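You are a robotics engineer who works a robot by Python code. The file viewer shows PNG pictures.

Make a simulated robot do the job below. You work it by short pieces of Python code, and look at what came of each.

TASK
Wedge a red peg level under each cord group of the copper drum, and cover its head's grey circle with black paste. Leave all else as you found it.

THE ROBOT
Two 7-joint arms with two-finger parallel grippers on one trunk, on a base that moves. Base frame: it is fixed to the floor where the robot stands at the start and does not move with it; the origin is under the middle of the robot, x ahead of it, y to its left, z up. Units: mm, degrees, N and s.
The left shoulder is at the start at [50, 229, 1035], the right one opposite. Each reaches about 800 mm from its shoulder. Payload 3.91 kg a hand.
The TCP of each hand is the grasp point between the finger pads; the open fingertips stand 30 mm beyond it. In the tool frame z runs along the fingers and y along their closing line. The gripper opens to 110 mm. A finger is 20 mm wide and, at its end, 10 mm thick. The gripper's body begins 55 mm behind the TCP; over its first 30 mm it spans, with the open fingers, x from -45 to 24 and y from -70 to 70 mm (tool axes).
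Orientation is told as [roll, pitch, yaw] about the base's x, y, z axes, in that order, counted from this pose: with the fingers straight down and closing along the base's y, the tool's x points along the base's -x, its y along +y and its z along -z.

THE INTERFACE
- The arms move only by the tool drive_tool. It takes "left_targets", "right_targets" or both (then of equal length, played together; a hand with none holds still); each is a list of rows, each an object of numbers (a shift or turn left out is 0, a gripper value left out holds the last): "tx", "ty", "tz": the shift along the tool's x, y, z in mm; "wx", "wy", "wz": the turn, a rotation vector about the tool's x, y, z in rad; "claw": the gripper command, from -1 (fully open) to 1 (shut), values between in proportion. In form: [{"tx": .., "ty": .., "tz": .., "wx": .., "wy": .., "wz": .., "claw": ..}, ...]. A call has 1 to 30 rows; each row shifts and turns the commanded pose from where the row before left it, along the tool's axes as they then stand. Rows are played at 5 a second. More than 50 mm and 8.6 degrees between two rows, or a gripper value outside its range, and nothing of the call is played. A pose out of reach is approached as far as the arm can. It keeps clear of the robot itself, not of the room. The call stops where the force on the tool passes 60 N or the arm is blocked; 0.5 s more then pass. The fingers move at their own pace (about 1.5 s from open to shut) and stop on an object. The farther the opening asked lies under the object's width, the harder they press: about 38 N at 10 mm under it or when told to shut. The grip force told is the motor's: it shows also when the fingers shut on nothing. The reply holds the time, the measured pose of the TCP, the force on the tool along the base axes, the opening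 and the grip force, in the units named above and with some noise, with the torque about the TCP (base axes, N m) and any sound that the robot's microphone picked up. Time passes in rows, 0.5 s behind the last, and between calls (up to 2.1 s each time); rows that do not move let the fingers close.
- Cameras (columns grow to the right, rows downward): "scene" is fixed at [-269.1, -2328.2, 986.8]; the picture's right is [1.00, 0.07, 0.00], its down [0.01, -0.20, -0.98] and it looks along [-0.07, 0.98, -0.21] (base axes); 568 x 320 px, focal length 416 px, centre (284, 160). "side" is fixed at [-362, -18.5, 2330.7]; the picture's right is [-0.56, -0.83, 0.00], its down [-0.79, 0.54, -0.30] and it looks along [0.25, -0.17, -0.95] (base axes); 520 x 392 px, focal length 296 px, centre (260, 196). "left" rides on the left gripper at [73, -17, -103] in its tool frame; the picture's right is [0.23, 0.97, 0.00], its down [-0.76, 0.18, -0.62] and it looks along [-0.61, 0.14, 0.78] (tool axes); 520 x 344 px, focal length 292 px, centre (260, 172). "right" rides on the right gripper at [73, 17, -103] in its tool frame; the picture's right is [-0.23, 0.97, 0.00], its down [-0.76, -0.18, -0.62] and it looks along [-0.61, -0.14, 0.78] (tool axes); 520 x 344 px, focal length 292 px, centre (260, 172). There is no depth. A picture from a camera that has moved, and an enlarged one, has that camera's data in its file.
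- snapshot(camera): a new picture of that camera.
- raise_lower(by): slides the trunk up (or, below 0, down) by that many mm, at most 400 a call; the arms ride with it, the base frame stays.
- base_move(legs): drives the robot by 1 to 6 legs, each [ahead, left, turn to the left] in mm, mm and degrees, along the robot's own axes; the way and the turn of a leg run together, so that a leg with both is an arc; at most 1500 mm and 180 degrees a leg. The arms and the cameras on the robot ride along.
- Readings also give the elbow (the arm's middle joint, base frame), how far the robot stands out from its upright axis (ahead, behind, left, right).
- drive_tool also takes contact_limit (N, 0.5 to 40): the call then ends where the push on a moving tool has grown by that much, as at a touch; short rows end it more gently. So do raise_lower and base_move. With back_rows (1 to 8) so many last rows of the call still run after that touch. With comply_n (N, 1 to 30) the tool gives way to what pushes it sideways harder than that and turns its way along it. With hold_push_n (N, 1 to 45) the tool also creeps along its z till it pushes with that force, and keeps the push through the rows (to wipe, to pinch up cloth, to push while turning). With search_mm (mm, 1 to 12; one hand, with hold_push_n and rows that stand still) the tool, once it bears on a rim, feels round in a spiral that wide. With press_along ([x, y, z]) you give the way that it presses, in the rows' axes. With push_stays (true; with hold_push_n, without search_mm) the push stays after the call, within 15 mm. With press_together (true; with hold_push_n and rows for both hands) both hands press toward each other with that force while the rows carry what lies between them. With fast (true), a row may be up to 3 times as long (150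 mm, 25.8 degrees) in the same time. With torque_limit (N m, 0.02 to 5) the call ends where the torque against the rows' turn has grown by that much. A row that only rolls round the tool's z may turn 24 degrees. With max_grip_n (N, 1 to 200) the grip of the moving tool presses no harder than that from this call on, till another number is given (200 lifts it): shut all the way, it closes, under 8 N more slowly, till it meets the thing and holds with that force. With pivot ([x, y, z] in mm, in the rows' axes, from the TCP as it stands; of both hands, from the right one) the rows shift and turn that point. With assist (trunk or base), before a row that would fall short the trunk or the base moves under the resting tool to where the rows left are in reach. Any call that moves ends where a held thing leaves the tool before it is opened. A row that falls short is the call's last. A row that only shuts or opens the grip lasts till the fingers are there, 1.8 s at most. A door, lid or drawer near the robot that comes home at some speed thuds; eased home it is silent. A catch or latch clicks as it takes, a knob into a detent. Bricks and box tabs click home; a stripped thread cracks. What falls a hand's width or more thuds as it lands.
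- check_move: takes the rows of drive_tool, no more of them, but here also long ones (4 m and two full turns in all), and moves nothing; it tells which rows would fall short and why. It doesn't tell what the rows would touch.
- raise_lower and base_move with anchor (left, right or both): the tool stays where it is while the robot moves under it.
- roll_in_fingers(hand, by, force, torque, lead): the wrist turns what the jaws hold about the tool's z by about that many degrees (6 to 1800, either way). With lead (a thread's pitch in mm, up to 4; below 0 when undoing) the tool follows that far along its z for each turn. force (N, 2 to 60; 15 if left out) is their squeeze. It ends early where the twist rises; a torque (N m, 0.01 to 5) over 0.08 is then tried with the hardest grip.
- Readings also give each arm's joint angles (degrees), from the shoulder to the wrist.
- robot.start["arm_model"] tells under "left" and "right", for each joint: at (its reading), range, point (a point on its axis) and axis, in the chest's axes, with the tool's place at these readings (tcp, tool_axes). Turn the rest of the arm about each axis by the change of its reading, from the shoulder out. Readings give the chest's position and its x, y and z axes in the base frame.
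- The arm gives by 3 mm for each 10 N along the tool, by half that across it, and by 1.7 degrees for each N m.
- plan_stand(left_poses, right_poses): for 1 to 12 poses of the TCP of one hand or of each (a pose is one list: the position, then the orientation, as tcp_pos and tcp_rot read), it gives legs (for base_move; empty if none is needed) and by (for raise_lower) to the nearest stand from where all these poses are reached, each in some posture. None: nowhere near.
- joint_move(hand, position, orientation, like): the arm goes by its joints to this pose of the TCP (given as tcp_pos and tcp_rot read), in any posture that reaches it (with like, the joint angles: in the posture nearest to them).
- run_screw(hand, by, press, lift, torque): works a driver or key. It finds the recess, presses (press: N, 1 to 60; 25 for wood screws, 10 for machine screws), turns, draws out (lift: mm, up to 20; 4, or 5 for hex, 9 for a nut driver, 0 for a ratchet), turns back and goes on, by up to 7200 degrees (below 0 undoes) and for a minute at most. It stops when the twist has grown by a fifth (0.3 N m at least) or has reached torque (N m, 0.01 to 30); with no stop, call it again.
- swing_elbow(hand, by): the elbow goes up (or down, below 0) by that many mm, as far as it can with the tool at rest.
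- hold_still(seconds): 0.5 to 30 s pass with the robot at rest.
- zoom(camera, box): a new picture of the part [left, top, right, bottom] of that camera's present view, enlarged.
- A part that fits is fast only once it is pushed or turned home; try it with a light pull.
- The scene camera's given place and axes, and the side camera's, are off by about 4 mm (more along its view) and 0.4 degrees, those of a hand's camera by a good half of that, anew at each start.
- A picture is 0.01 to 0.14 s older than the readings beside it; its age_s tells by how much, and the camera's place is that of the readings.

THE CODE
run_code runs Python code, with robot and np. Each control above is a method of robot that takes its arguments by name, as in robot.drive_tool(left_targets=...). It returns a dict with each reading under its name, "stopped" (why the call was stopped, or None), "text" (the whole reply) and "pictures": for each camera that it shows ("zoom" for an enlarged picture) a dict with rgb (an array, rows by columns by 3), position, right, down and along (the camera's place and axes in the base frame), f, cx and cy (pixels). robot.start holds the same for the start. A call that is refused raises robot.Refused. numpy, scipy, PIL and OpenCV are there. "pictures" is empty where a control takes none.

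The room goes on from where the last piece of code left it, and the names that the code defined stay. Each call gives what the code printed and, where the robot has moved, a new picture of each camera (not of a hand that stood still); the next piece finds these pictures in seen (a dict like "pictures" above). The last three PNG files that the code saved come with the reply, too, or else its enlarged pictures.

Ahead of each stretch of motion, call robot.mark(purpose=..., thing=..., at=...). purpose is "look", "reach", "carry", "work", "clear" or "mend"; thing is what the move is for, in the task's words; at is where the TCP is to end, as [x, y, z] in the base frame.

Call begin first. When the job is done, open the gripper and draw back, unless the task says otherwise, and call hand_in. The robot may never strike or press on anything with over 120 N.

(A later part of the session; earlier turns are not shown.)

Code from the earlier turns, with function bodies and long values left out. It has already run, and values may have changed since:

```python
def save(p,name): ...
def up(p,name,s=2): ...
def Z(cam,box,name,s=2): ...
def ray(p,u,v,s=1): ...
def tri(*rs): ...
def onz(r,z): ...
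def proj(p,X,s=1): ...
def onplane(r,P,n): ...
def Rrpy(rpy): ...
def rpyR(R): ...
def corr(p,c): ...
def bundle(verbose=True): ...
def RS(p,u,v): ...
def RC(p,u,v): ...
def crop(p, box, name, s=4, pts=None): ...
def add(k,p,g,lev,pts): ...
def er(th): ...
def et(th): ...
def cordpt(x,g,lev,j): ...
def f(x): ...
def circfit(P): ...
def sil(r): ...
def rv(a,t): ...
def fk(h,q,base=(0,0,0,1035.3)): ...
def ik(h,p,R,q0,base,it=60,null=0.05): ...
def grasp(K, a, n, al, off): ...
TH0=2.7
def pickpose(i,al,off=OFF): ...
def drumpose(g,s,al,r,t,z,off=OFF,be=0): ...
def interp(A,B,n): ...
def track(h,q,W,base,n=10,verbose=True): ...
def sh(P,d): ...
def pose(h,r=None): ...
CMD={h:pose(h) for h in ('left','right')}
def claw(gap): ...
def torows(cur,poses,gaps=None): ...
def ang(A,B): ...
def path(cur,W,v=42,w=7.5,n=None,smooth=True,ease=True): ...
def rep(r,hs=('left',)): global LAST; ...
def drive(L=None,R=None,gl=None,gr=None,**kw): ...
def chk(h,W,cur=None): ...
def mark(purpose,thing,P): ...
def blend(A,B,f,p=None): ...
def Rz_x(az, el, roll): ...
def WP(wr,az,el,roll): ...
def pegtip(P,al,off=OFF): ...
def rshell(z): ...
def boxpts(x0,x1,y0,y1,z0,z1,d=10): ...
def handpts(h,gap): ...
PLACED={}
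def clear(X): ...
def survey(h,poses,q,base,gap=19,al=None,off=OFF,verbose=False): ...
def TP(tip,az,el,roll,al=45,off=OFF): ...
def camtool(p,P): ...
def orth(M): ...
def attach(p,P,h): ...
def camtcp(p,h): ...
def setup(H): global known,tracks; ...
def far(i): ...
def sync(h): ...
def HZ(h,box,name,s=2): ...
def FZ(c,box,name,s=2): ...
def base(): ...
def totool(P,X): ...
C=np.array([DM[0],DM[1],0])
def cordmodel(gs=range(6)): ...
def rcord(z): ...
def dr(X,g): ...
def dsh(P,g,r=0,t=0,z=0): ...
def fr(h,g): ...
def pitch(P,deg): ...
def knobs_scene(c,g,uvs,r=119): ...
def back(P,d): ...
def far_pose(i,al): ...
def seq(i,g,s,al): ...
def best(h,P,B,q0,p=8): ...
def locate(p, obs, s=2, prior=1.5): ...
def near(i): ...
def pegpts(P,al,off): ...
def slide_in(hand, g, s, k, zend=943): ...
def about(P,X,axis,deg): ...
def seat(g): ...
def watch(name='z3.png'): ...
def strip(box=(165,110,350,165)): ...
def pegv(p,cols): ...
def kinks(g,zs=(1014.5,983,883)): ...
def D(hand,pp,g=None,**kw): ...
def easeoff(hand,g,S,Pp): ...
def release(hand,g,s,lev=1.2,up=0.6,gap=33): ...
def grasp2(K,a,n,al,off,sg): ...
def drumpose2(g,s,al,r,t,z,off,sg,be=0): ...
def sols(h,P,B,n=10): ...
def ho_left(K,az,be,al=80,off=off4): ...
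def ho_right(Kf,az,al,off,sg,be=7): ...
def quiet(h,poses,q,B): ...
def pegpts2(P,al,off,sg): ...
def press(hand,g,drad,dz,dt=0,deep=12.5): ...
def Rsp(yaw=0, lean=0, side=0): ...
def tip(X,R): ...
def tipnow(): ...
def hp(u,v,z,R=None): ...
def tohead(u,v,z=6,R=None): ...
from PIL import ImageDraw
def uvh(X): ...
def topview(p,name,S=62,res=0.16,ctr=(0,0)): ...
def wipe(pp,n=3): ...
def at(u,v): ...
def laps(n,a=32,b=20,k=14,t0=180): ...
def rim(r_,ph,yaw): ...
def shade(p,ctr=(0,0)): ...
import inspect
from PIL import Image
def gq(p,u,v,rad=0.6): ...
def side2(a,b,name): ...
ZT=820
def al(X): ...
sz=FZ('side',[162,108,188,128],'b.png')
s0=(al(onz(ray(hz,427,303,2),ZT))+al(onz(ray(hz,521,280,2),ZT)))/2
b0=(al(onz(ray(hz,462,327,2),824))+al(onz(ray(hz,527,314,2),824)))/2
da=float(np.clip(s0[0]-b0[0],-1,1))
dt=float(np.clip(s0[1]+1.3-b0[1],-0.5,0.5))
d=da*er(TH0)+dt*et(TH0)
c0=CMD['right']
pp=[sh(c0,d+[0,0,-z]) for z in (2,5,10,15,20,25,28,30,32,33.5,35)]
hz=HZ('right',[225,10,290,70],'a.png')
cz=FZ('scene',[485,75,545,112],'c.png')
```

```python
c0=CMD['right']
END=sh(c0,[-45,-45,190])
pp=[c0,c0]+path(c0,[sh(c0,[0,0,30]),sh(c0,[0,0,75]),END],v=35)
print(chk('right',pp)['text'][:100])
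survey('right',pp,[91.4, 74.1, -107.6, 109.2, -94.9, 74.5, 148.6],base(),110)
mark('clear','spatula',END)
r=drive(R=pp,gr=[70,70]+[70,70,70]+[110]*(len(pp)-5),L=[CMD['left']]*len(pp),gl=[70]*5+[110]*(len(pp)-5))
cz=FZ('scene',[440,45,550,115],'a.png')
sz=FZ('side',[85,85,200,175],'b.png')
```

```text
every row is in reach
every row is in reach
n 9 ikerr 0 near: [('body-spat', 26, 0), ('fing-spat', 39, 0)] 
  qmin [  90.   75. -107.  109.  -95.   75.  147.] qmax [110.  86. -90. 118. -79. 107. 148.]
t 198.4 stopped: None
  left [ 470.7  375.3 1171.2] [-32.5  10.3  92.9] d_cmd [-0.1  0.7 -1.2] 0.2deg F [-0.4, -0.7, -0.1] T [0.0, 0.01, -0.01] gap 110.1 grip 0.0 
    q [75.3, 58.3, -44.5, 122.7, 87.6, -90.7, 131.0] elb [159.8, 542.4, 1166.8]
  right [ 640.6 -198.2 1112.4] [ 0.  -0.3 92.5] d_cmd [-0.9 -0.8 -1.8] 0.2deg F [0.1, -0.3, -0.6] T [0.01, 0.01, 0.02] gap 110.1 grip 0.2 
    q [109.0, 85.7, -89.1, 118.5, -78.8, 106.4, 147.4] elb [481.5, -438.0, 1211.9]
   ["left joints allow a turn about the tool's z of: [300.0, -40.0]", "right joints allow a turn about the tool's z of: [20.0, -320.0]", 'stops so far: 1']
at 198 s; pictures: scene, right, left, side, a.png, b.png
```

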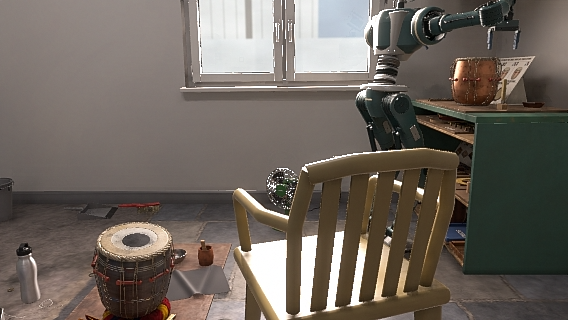

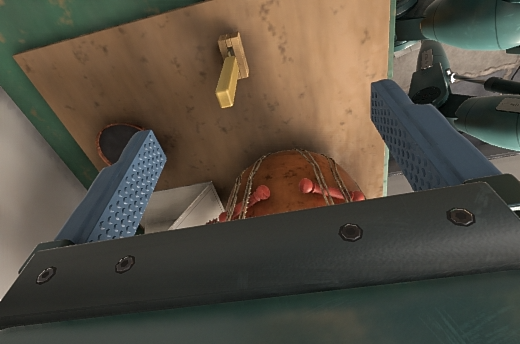

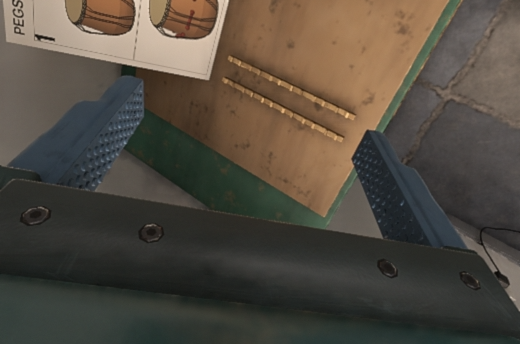

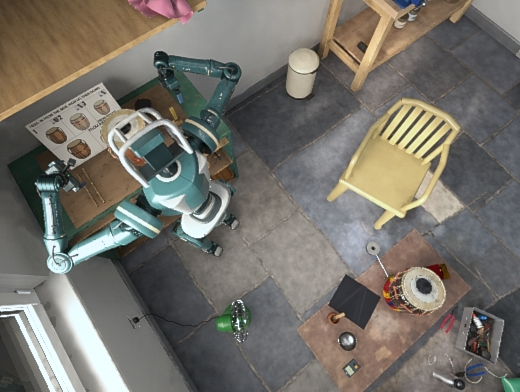

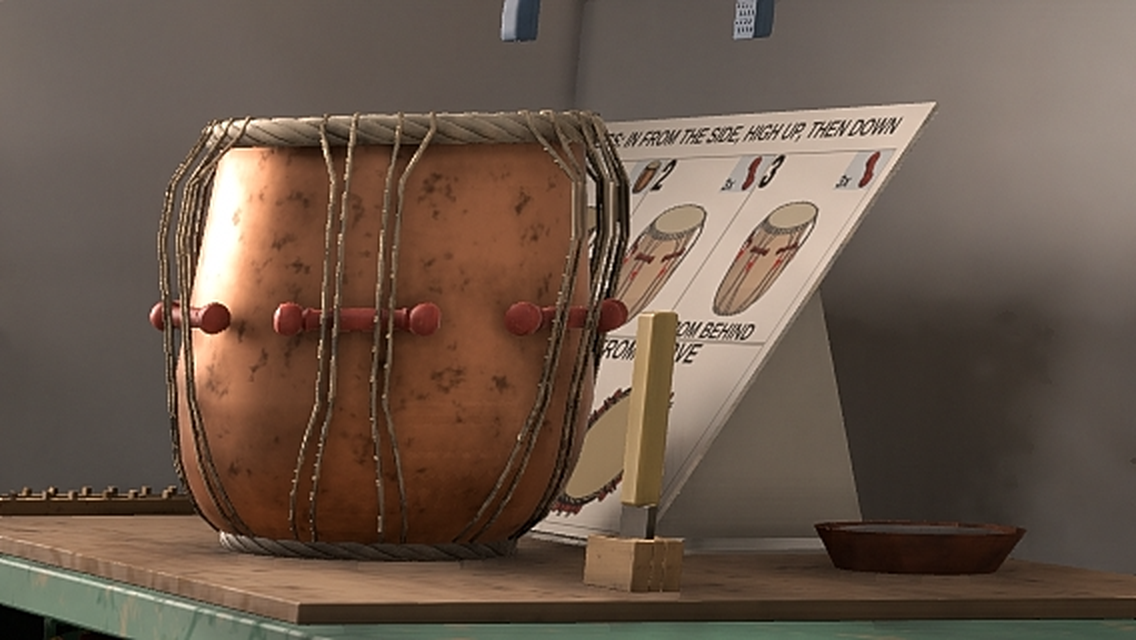

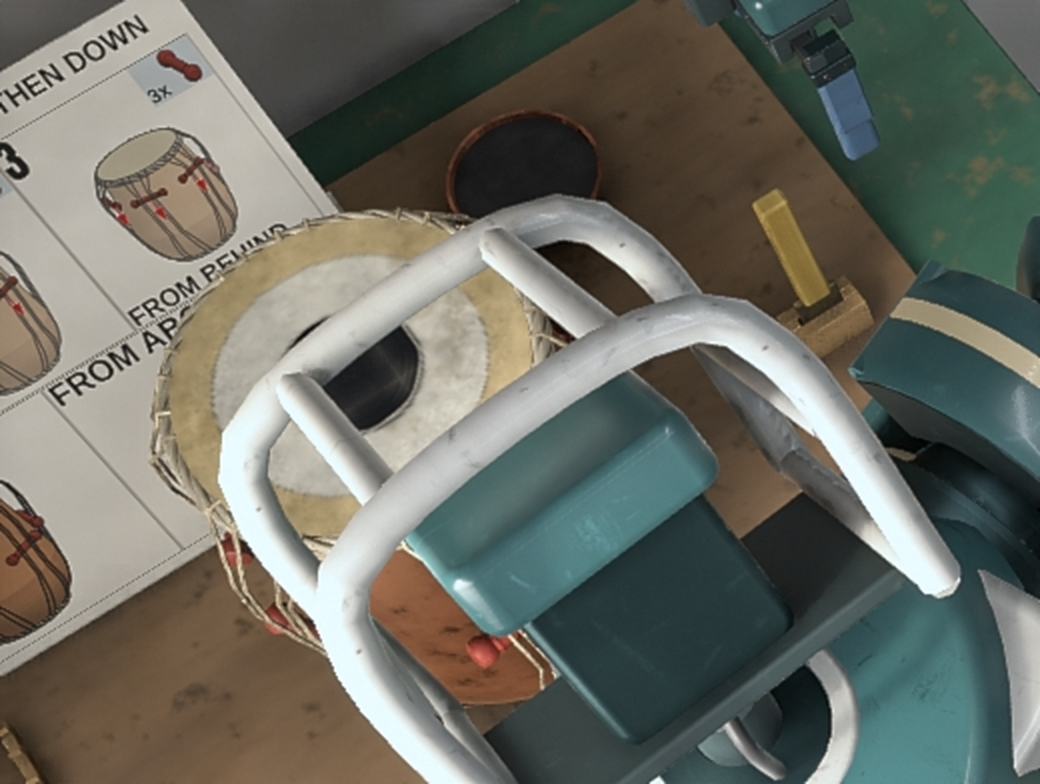

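```python
for cam,nm in (('scene','a.png'),('side','b.png')):
    a=robot.start['pictures'][cam]['rgb']; b=robot.snapshot(camera=cam)['pictures'][cam]['rgb']
    im=np.hstack([a,b]); Image.fromarray(im).resize((int(im.shape[1]*1.6),int(im.shape[0]*1.6)),Image.LANCZOS).save(nm)
z=FZ('side',[98,105,158,170],'c.png')
im=Image.open('c.png'); d=ImageDraw.Draw(im)
for g,zg in PLACED.items():
    for s in (-36.5,36.5):
        X=C+er(TH0+60*g)*120+et(TH0+60*g)*s; X[2]=zg
        u,v=proj(z,X[None])[0]*2; d.ellipse([u-3,v-3,u+3,v+3],outline='cyan'); d.text((u+5,v),str(g),fill='cyan')
im.save('c.png'); print(PLACED)
```

```text
{4: 933, 3: 934, 1: 934, 2: 934, 5: 935, 0: 934}
at 198 s; pictures: a.png, b.png, c.png
```

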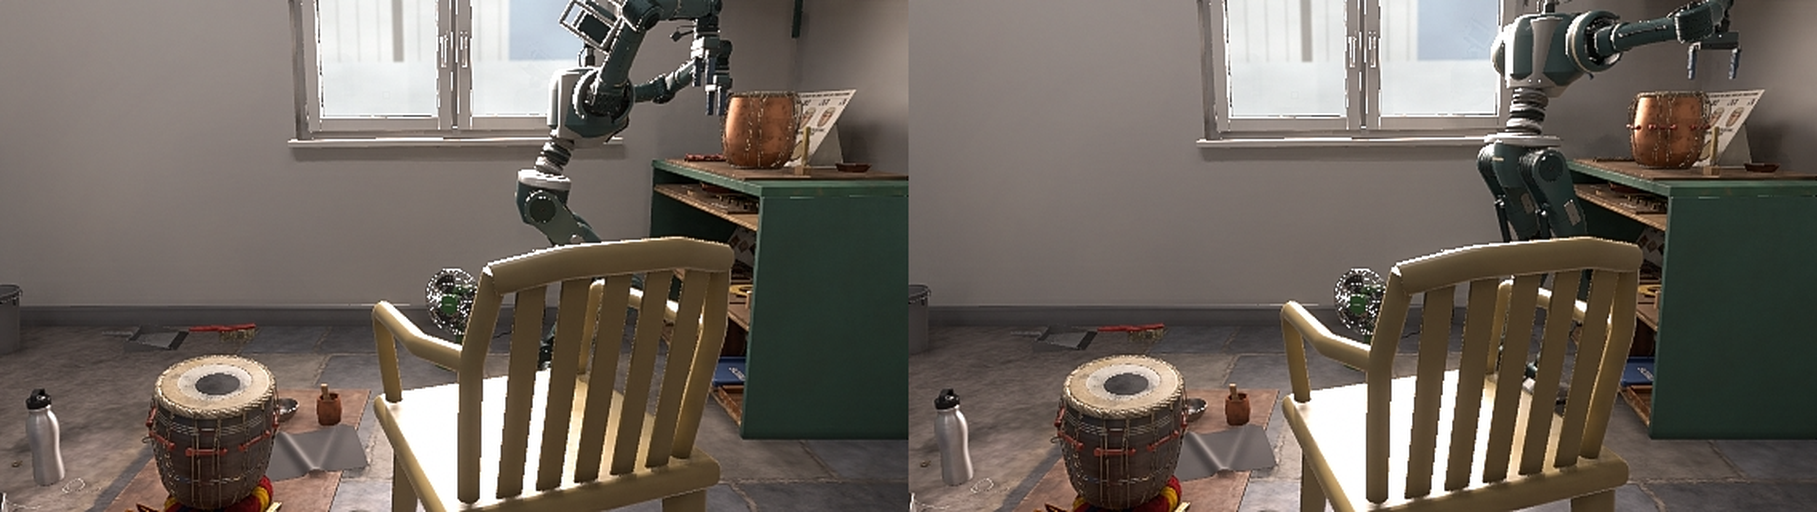

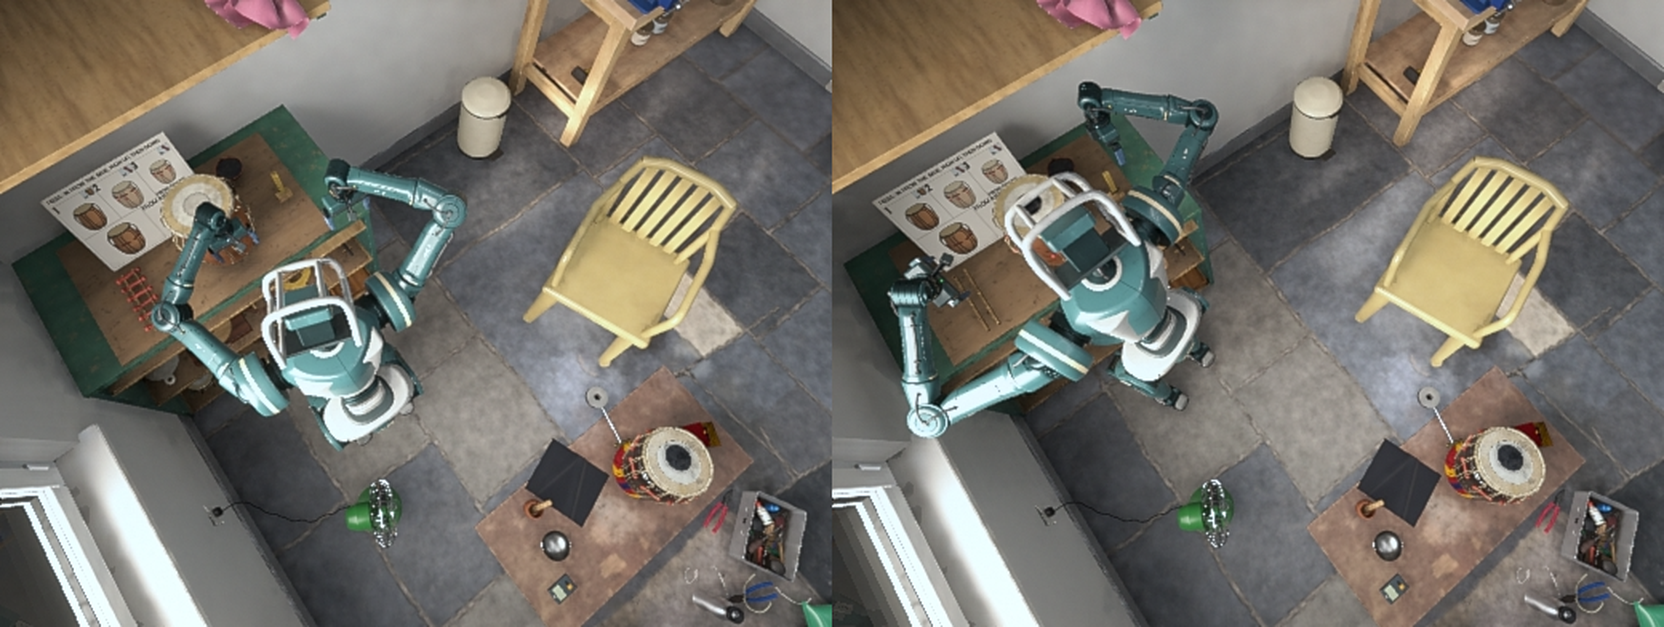

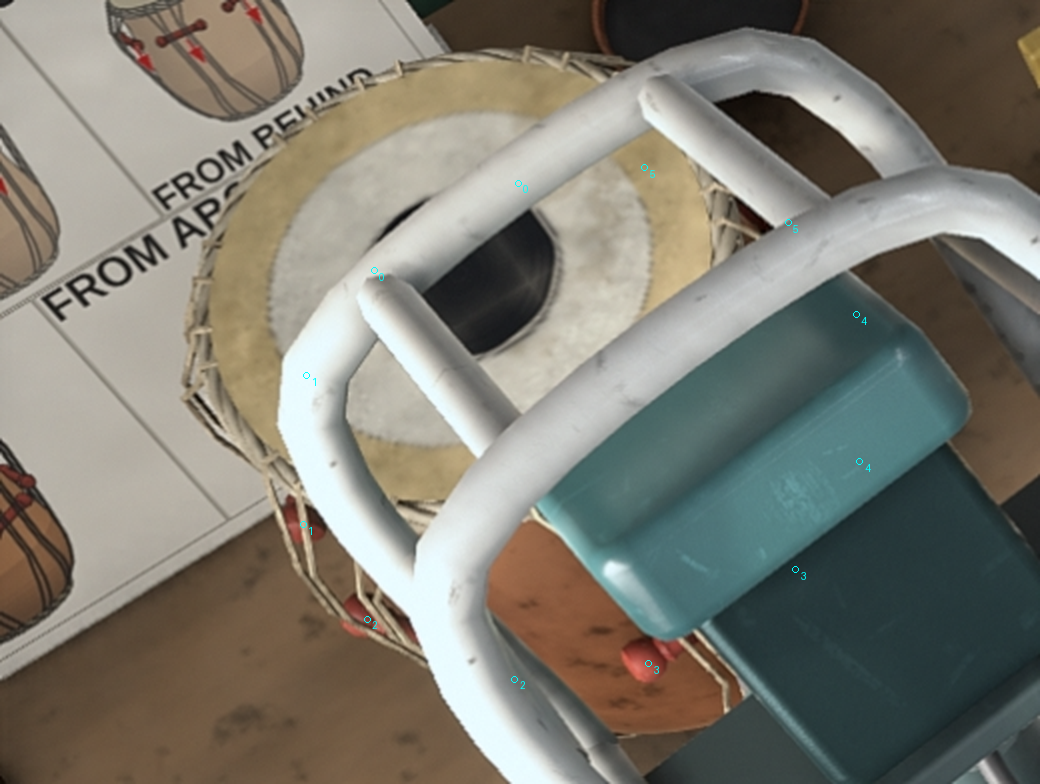

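```python
z=HZ('right',[180,160,300,240],'c.png')
im=Image.open('c.png'); d=ImageDraw.Draw(im)
for g,zg in PLACED.items():
    for s in (-36.5,36.5):
        X=C+er(TH0+60*g)*120+et(TH0+60*g)*s; X[2]=zg
        u,v=proj(z,X[None])[0]*2; d.ellipse([u-3,v-3,u+3,v+3],outline='cyan'); d.text((u+5,v),str(g),fill='cyan')
im.save('c.png')
```

```text
at 198 s; pictures: c.png
```

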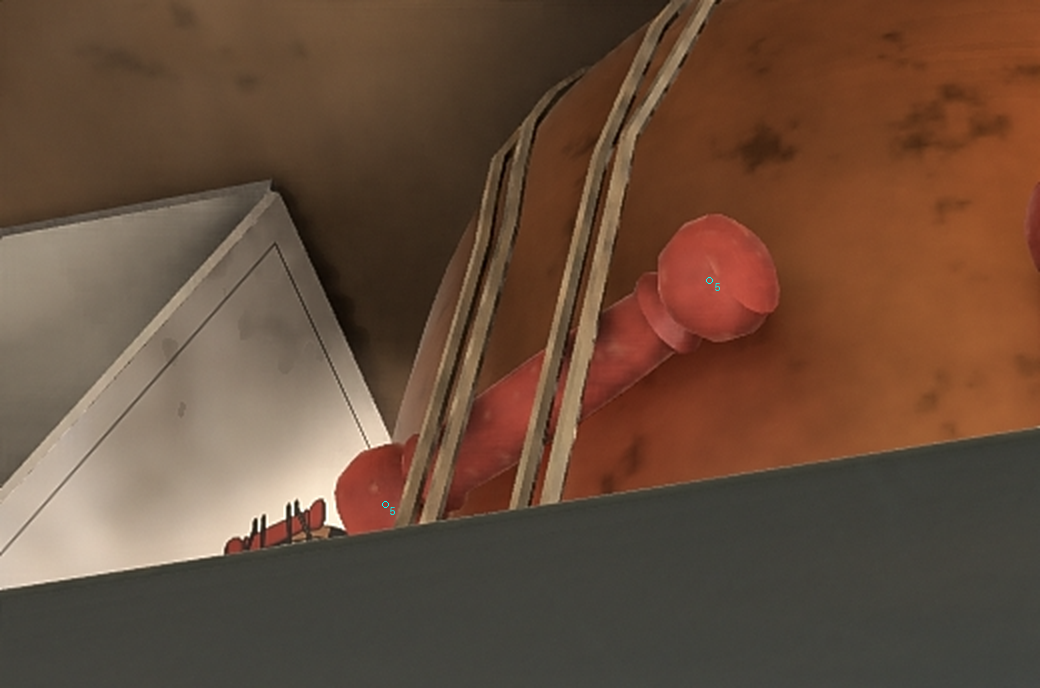

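Request:
hand_in()

```text
Handed in.
```

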